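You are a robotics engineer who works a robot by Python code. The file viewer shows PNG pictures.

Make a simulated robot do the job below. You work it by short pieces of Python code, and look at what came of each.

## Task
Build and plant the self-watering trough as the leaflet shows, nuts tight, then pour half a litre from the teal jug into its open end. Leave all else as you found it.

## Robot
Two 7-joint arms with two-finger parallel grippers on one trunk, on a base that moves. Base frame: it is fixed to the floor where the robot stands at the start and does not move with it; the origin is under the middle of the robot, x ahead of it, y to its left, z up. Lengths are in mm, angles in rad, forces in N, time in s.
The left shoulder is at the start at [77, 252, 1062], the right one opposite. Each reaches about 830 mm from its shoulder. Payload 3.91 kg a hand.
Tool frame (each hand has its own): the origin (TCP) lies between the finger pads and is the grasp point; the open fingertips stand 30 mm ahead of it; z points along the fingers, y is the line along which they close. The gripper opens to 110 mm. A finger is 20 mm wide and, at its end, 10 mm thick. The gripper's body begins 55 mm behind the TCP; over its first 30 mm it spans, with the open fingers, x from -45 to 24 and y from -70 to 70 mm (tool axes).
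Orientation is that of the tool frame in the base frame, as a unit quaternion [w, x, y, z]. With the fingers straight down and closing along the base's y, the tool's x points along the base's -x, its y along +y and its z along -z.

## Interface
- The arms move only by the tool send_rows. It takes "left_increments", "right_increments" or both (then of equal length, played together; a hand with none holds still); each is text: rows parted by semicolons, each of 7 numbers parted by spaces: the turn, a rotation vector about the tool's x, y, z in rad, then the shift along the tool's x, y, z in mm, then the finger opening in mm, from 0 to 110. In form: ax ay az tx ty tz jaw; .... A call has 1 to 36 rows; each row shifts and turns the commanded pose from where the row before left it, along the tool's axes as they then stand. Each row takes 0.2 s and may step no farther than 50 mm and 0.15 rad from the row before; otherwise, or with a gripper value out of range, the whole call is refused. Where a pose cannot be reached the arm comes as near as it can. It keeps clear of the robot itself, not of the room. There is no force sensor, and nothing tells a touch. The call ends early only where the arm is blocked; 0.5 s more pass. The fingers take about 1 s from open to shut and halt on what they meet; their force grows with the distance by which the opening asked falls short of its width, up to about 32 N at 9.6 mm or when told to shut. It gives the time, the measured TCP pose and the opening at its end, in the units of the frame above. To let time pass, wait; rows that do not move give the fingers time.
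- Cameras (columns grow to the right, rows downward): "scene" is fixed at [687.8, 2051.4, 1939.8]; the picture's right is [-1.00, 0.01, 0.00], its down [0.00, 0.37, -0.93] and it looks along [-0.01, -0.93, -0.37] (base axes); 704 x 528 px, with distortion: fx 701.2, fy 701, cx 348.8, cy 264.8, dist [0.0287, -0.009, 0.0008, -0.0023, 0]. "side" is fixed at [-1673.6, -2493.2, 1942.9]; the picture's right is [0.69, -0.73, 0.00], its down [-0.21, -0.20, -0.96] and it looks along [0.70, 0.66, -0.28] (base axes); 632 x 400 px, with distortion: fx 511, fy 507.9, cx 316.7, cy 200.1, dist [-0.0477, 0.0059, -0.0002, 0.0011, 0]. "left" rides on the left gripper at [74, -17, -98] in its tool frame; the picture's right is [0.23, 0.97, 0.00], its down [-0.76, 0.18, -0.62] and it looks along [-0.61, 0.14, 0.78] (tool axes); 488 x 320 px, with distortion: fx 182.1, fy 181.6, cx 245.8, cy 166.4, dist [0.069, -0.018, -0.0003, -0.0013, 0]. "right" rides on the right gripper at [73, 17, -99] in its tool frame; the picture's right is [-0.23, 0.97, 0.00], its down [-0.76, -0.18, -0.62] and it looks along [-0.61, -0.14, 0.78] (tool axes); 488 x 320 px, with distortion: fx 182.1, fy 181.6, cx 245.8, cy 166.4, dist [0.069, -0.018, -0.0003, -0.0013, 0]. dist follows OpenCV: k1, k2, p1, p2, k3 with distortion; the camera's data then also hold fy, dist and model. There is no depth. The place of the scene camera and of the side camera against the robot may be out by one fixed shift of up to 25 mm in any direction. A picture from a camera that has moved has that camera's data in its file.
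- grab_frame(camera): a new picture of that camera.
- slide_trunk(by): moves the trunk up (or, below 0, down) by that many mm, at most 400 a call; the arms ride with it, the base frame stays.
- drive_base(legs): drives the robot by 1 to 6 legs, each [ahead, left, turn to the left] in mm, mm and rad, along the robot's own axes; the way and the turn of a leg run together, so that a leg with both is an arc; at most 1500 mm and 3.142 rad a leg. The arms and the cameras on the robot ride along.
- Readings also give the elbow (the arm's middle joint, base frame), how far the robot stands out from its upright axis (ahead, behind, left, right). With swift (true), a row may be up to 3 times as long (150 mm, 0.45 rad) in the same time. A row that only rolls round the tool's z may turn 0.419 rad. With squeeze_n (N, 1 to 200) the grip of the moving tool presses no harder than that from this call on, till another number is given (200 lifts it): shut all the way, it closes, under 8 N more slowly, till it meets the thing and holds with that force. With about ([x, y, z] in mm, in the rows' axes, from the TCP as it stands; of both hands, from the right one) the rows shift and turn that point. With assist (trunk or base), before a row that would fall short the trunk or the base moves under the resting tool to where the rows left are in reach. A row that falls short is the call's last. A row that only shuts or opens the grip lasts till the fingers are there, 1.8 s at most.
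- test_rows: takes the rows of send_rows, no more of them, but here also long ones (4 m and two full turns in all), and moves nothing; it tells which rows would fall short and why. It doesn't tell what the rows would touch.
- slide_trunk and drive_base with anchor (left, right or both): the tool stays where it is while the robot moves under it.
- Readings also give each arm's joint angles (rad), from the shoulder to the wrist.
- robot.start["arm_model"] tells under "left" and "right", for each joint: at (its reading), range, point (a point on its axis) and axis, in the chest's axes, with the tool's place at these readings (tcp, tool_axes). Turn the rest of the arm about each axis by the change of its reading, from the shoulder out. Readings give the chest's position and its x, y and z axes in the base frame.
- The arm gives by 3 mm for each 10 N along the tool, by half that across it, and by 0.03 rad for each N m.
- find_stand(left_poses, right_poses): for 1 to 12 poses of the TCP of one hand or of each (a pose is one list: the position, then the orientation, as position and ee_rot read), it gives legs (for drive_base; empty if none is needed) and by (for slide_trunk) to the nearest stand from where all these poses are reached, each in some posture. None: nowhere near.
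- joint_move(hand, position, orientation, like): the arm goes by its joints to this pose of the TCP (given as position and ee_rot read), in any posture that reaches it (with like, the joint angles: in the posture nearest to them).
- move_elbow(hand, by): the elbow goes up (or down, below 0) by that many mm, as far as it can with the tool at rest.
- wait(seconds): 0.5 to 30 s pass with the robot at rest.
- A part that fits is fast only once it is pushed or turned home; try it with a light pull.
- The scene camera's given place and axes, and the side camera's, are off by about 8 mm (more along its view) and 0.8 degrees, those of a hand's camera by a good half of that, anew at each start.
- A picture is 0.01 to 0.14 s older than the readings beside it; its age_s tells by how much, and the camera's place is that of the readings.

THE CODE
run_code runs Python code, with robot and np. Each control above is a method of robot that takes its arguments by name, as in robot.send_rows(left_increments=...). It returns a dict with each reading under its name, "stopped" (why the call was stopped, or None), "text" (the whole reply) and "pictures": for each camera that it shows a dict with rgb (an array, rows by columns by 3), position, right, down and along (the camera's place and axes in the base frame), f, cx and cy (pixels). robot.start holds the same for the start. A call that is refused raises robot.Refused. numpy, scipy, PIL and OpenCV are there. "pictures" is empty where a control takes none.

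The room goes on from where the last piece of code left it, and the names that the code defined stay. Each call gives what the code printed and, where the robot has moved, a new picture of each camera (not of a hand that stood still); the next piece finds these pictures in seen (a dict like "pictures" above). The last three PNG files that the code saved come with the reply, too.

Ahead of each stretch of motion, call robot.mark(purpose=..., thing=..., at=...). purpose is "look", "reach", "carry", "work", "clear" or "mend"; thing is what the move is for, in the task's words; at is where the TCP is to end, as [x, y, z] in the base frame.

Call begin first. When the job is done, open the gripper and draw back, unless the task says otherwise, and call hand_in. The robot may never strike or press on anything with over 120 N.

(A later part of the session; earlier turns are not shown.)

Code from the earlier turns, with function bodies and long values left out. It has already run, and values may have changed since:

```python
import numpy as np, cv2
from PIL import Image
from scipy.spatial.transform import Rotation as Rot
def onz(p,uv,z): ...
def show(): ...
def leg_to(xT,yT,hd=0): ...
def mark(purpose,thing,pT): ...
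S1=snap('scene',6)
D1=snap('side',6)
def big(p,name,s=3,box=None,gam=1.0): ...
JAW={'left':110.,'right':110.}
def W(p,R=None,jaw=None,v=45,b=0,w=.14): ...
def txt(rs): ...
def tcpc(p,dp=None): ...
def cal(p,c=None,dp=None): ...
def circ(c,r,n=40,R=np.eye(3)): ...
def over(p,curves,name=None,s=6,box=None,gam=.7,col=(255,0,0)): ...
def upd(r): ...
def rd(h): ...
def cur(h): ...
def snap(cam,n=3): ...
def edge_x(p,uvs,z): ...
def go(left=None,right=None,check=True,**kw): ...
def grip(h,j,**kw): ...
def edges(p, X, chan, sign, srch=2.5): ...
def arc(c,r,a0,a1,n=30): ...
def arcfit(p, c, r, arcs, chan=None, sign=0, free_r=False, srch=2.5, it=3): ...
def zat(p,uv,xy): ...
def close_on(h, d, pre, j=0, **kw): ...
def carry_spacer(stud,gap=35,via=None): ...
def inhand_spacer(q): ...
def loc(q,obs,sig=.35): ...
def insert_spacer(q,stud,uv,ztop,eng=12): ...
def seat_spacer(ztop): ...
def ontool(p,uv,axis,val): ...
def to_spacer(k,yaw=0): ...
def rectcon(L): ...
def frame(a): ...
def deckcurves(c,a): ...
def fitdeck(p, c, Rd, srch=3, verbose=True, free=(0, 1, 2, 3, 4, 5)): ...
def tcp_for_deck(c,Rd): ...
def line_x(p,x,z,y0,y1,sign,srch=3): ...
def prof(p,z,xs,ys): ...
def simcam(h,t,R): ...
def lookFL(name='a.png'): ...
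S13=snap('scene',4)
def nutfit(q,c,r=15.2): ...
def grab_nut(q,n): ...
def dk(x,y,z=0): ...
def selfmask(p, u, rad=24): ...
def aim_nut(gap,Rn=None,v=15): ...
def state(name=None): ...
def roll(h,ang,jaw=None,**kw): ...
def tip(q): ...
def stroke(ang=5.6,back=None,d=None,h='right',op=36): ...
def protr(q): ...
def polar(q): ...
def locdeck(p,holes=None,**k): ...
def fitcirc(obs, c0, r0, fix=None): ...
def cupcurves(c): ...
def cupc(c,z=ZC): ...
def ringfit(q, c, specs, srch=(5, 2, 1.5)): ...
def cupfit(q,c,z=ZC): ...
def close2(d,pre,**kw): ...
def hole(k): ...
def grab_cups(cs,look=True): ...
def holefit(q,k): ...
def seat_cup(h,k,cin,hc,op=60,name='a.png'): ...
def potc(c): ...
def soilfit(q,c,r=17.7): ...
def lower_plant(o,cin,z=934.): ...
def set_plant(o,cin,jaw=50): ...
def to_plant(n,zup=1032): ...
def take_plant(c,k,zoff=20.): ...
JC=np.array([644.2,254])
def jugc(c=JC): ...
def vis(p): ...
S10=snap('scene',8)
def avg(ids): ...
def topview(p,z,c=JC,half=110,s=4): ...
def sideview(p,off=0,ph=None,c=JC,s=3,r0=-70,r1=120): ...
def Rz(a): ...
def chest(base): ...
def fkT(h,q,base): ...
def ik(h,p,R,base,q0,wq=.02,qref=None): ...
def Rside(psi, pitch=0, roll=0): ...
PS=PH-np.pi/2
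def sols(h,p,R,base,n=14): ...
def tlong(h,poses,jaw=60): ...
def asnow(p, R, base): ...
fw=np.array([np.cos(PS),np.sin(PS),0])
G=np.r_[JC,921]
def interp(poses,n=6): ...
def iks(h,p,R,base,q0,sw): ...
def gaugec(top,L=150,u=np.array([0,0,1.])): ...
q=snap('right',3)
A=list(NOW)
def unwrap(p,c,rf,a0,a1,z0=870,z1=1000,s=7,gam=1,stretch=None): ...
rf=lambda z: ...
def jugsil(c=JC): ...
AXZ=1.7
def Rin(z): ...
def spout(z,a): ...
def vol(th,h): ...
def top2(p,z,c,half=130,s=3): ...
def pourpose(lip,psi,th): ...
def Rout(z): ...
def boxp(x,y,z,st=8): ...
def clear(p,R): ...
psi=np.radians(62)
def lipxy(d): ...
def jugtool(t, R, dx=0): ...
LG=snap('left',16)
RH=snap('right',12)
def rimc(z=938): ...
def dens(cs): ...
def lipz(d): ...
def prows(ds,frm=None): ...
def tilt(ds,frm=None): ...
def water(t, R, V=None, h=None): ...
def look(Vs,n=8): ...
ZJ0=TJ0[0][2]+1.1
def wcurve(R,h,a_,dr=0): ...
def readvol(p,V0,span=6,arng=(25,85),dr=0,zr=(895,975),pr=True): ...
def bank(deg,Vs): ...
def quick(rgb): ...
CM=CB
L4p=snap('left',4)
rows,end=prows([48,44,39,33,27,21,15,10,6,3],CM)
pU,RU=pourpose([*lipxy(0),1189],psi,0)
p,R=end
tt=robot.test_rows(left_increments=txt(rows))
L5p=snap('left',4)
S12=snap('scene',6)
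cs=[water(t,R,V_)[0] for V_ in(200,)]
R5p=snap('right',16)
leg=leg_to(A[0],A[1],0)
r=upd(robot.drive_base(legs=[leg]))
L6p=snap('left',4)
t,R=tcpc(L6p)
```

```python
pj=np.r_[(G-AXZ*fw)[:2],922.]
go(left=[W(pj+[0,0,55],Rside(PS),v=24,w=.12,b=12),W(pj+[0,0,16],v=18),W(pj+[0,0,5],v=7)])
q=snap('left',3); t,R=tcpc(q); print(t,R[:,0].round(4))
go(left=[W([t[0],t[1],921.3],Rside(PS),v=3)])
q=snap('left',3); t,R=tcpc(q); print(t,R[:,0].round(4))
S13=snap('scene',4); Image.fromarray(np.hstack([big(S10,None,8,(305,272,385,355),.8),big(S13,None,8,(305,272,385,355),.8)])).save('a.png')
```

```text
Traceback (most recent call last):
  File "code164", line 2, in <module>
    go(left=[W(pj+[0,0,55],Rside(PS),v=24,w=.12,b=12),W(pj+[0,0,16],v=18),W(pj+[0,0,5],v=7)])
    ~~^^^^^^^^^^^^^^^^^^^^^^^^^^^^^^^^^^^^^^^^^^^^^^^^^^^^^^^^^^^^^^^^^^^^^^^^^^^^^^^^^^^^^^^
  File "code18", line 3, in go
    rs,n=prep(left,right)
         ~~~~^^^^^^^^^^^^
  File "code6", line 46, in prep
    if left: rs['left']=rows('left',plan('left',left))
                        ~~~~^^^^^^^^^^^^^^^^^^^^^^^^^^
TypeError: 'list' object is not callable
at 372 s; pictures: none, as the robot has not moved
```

```python
def rows(h,poses,start=None):
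    p,R=start or cur(h); o=[]
    for p1,R1,j in poses:
        o.append(list(Rot.from_matrix(R.T@R1).as_rotvec())+list(R.T@(p1-p))+[float(np.clip(j,0,110))]); p,R=p1,R1
    return o
assert JAW['left']==0
pj=np.r_[(G-AXZ*fw)[:2],922.]
go(left=[W(pj+[0,0,55],Rside(PS),v=24,w=.12,b=12),W(pj+[0,0,16],v=18),W(pj+[0,0,5],v=7)])
q=snap('left',3); t,R=tcpc(q); print(t,R[:,0].round(4))
go(left=[W([t[0],t[1],921.3],Rside(PS),v=3)])
q=snap('left',3); t,R=tcpc(q); print(t,R[:,0].round(4))
S13=snap('scene',4); Image.fromarray(np.hstack([big(S10,None,8,(305,272,385,355),.8),big(S13,None,8,(305,272,385,355),.8)])).save('a.png')
```

```text
left 14 rows at [642.9 255.8 927.4] err [0.2 0.9 0.4] rot [-5.  5. -1.] jaw 100.7 t 374.9
[643.04 255.92 927.25] [0.   0.01 1.  ]
left 2 rows at [642.6 255.3 921.9] err [-0.5 -0.6  0.6] rot [ 4.  1. -6.] jaw 100.7 t 375.7
[642.28 255.26 921.77] [ 0. -0.  1.]
at 376 s; pictures: scene, left, side, a.png
```

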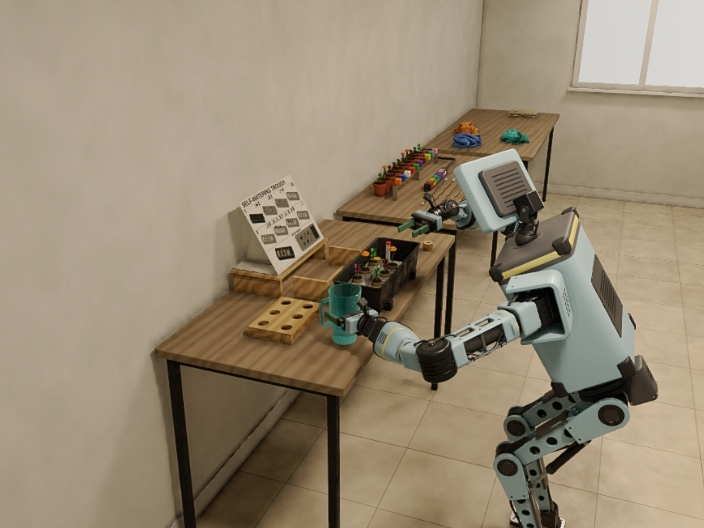

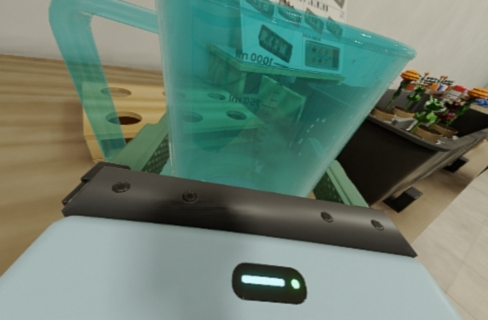

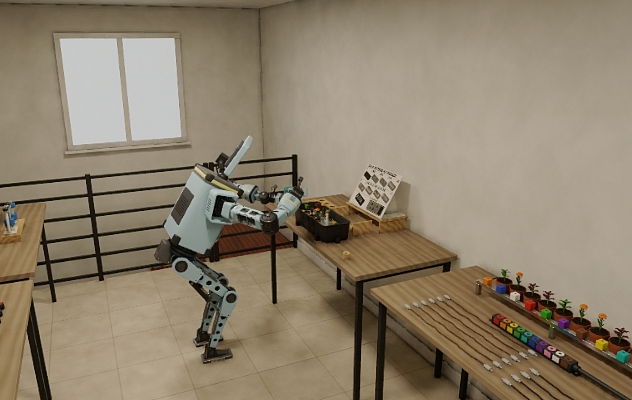

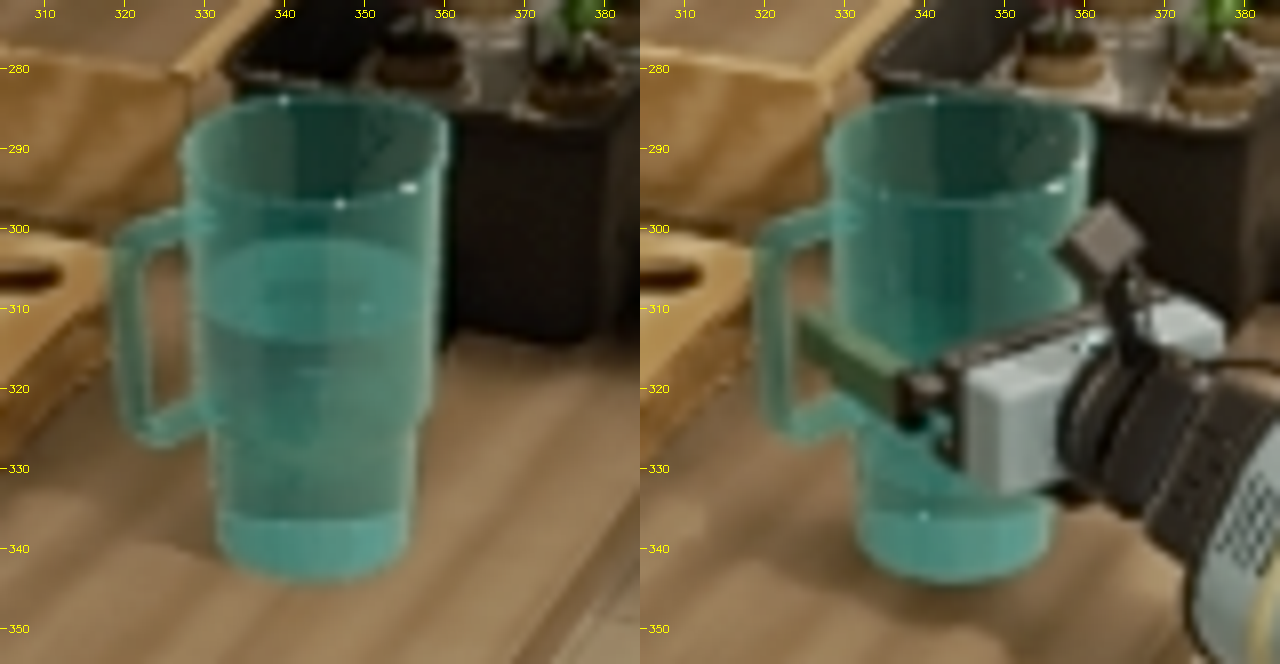

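```python
t,R=cur('left'); pe=t-135*fw+[0,0,35]
mark('clear','teal jug',pe)
grip('left',110)
q=snap('left',2); t,R=cur('left')
go(left=[W(t-45*fw,R,v=16),W(t-95*fw,v=30,b=20),W(pe,v=30)])
LZ=snap('left',12); SZ=snap('scene',8); RZ=snap('right',8); DZ=snap('side',6); show()
Image.fromarray(sideview(LZ,0,s=4,r0=-80,r1=110)).save('a.png')
Image.fromarray(np.hstack([over(SZ,[circ([*JC,820],40.6),circ([*JC,998.3],53.3),circ([*JC,861.3],40.9)],None,8,(305,272,385,355)),big(SZ,None,8,(305,272,385,355),.8)])).save('b.png')
big(SZ,'c.png',5,(220,165,460,360),.8)
```

```text
left jaw 109.8 [642.3 256.3 919.9]
left 7 rows at [526.9 325.5 955.8] err [ 0.4  0.7 -1. ] rot [ 1.  2. -1.] jaw 109.8 t 378.8
left [526.9 325.4 956. ] z [ 0.86 -0.51 -0.  ] y [-0.51 -0.86 -0.01] jaw 109.8 q [1.714, 1.333, -1.466, 2.164, -0.812, -0.351, -0.988] elb [ 140.  626. 1024.]
right [ 540.4 -136.2 1091.9] z [ 0.45  0.87 -0.17] y [ 0.89 -0.46 -0.  ] jaw 60.5 q [1.854, 1.136, -1.037, 1.922, -0.974, 0.574, -0.588] elb [ 221. -486. 1032.]
base [-23.1  56.8   0. ] 0.016 chest [  35.   55. 1075.] t 378.8
at 379 s; pictures: scene, left, side, a.png, b.png, c.png
```

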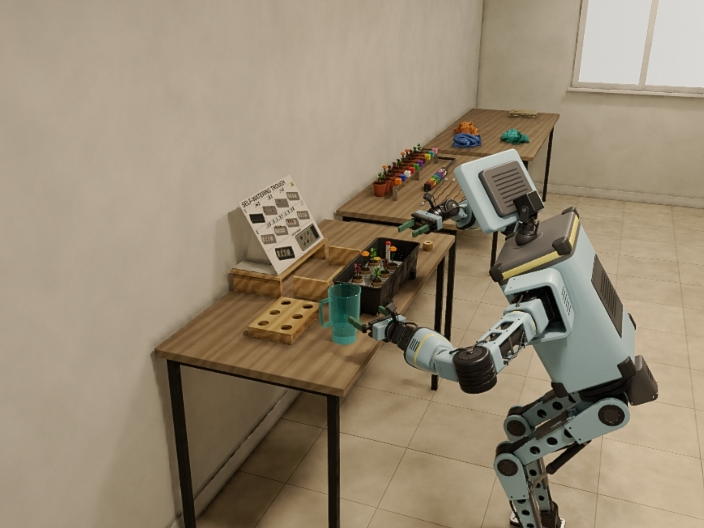

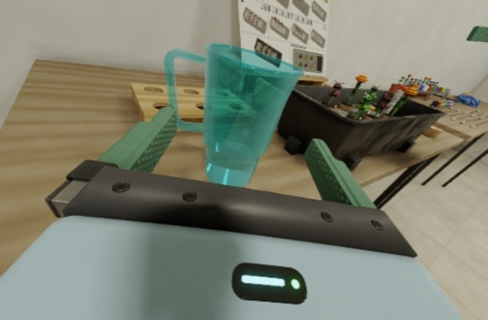

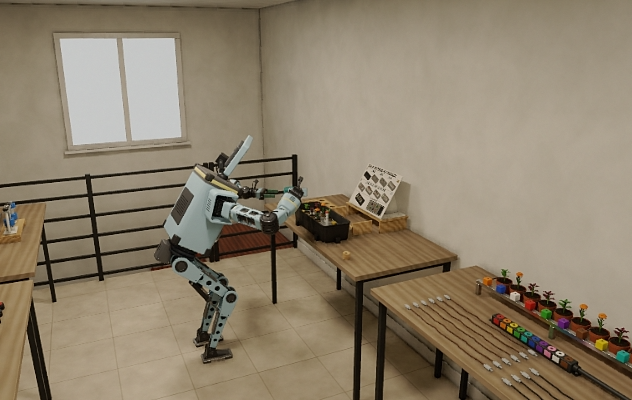

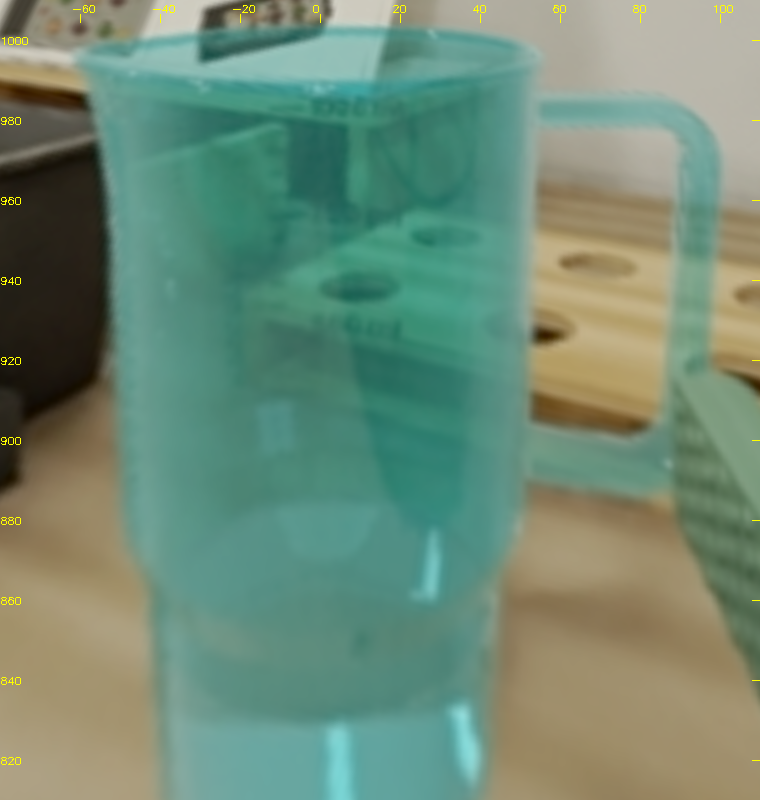

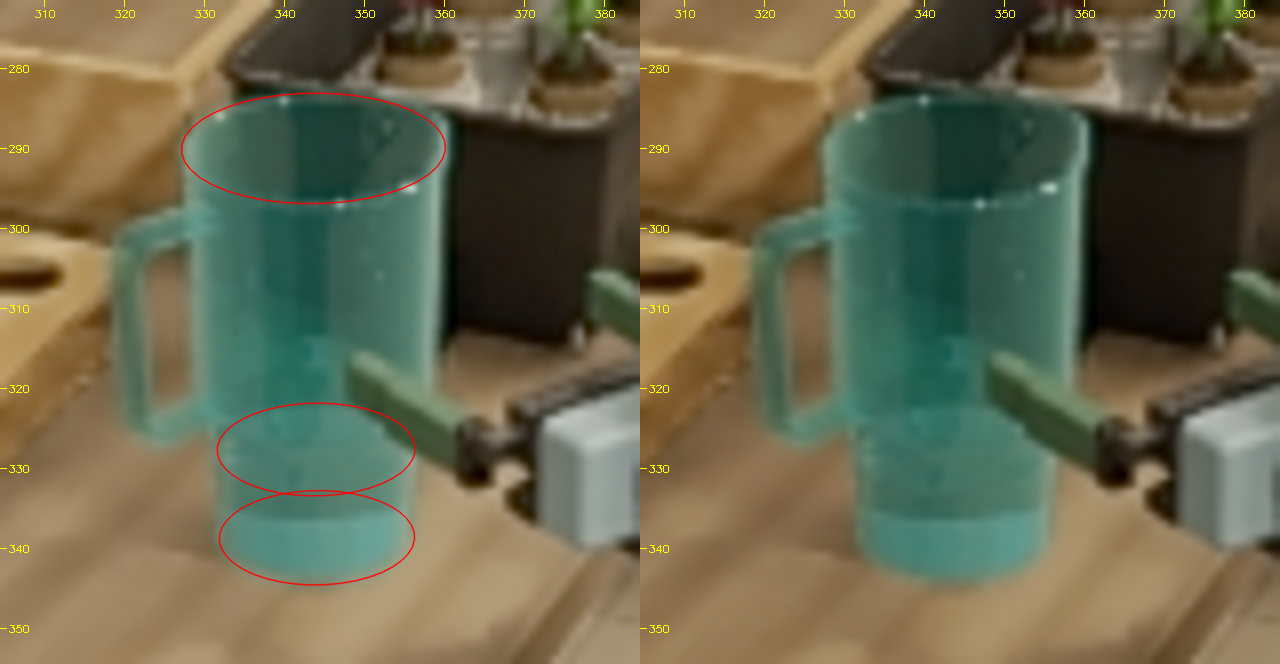

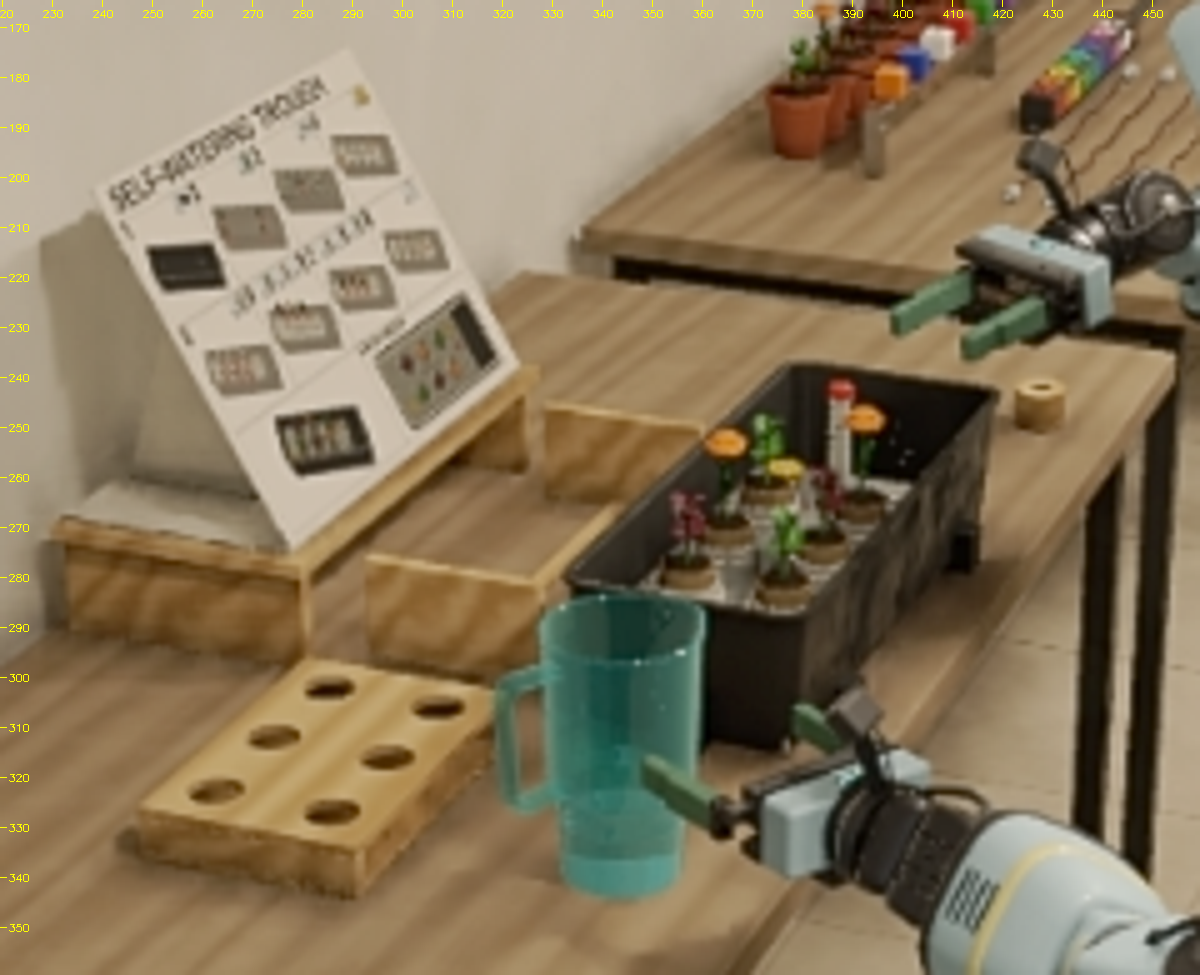

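```python
Image.fromarray(np.hstack([big(S1,None,3,(200,100,540,400),.8),big(SZ,None,3,(200,100,540,400),.8)])).save('a.png')
Image.fromarray(np.hstack([big(D1,None,3,(280,150,632,400),.8),big(DZ,None,3,(280,150,632,400),.8)])).save('b.png')
big(RZ,'c.png',4,(200,60,488,220),.8)
```

```text
at 379 s; pictures: c.png
```

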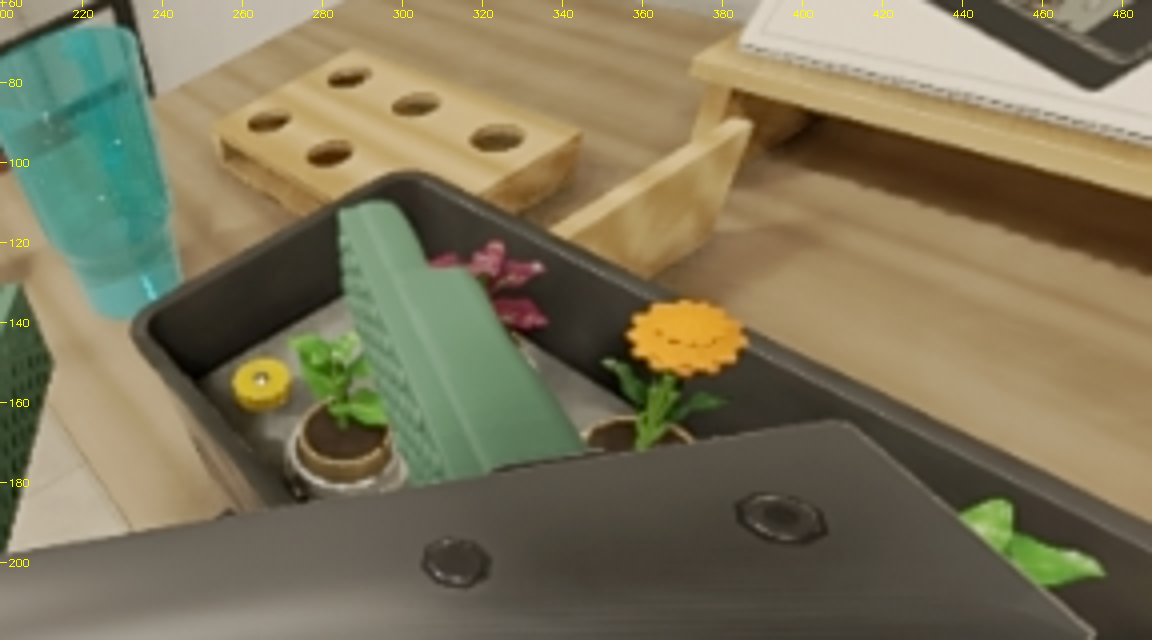

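View /tmp/a.png

```text
The path /tmp/a.png does not exist. Please provide a valid path.
```

```python
Image.fromarray(np.hstack([big(S1,None,2,(200,100,540,400),.8),big(SZ,None,2,(200,100,540,400),.8)])).save('d.png')
Image.fromarray(np.hstack([big(D1,None,2,(280,150,632,400),.8),big(DZ,None,2,(280,150,632,400),.8)])).save('e.png')
```

```text
at 379 s; pictures: d.png, e.png
```

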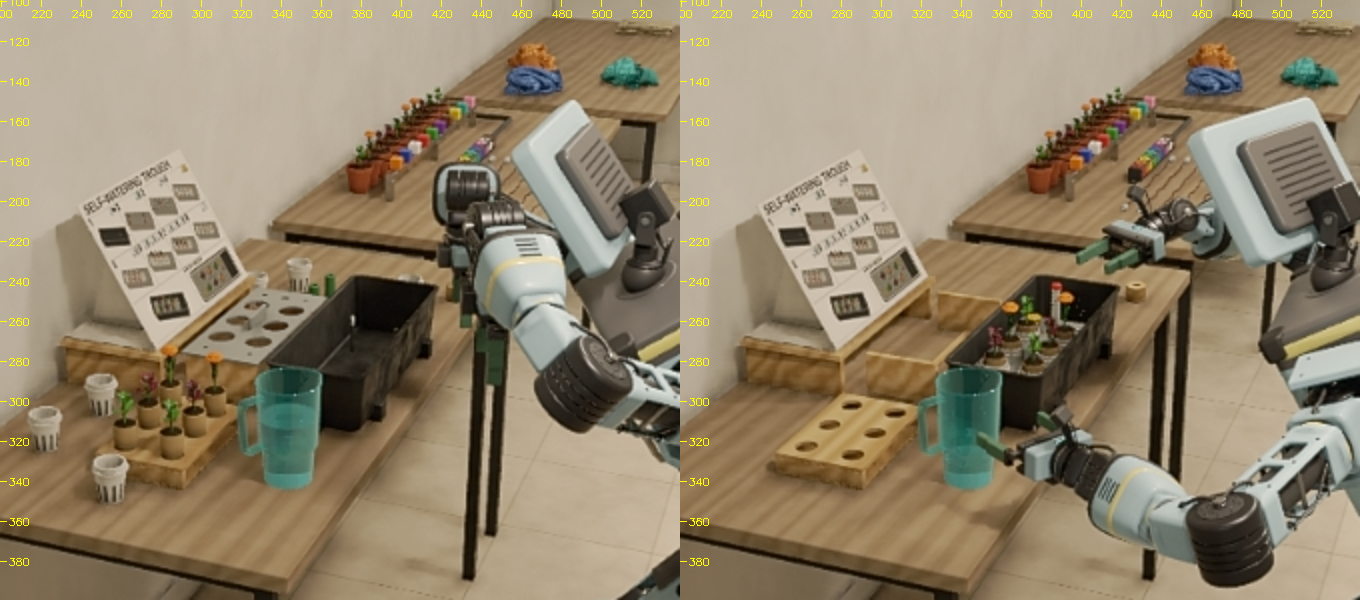

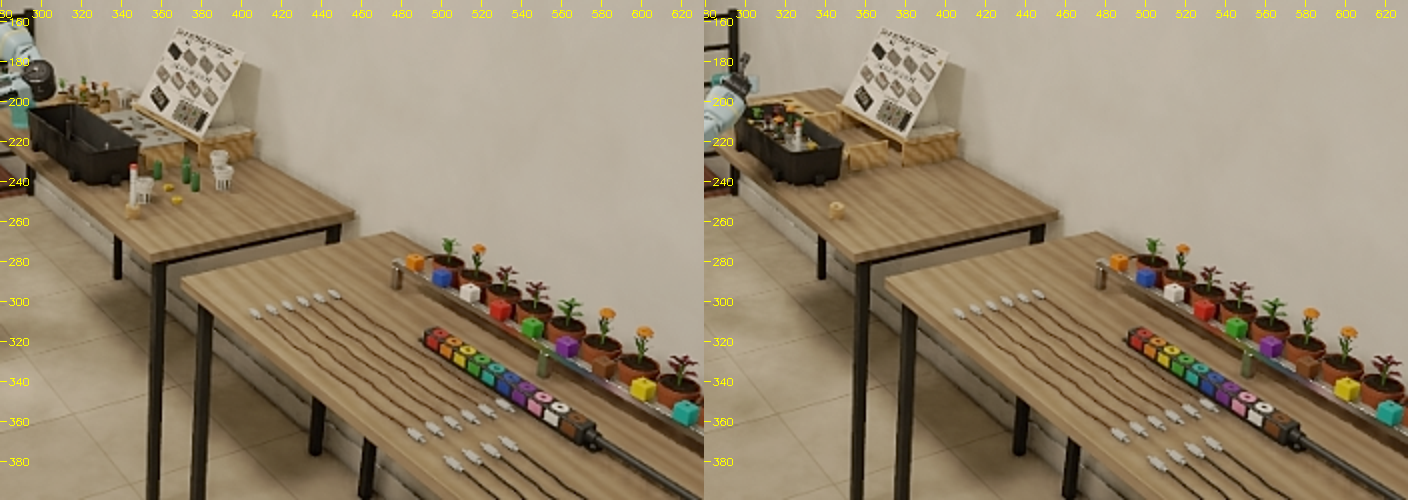

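Request:
hand_in()

```text
Handed in.
```

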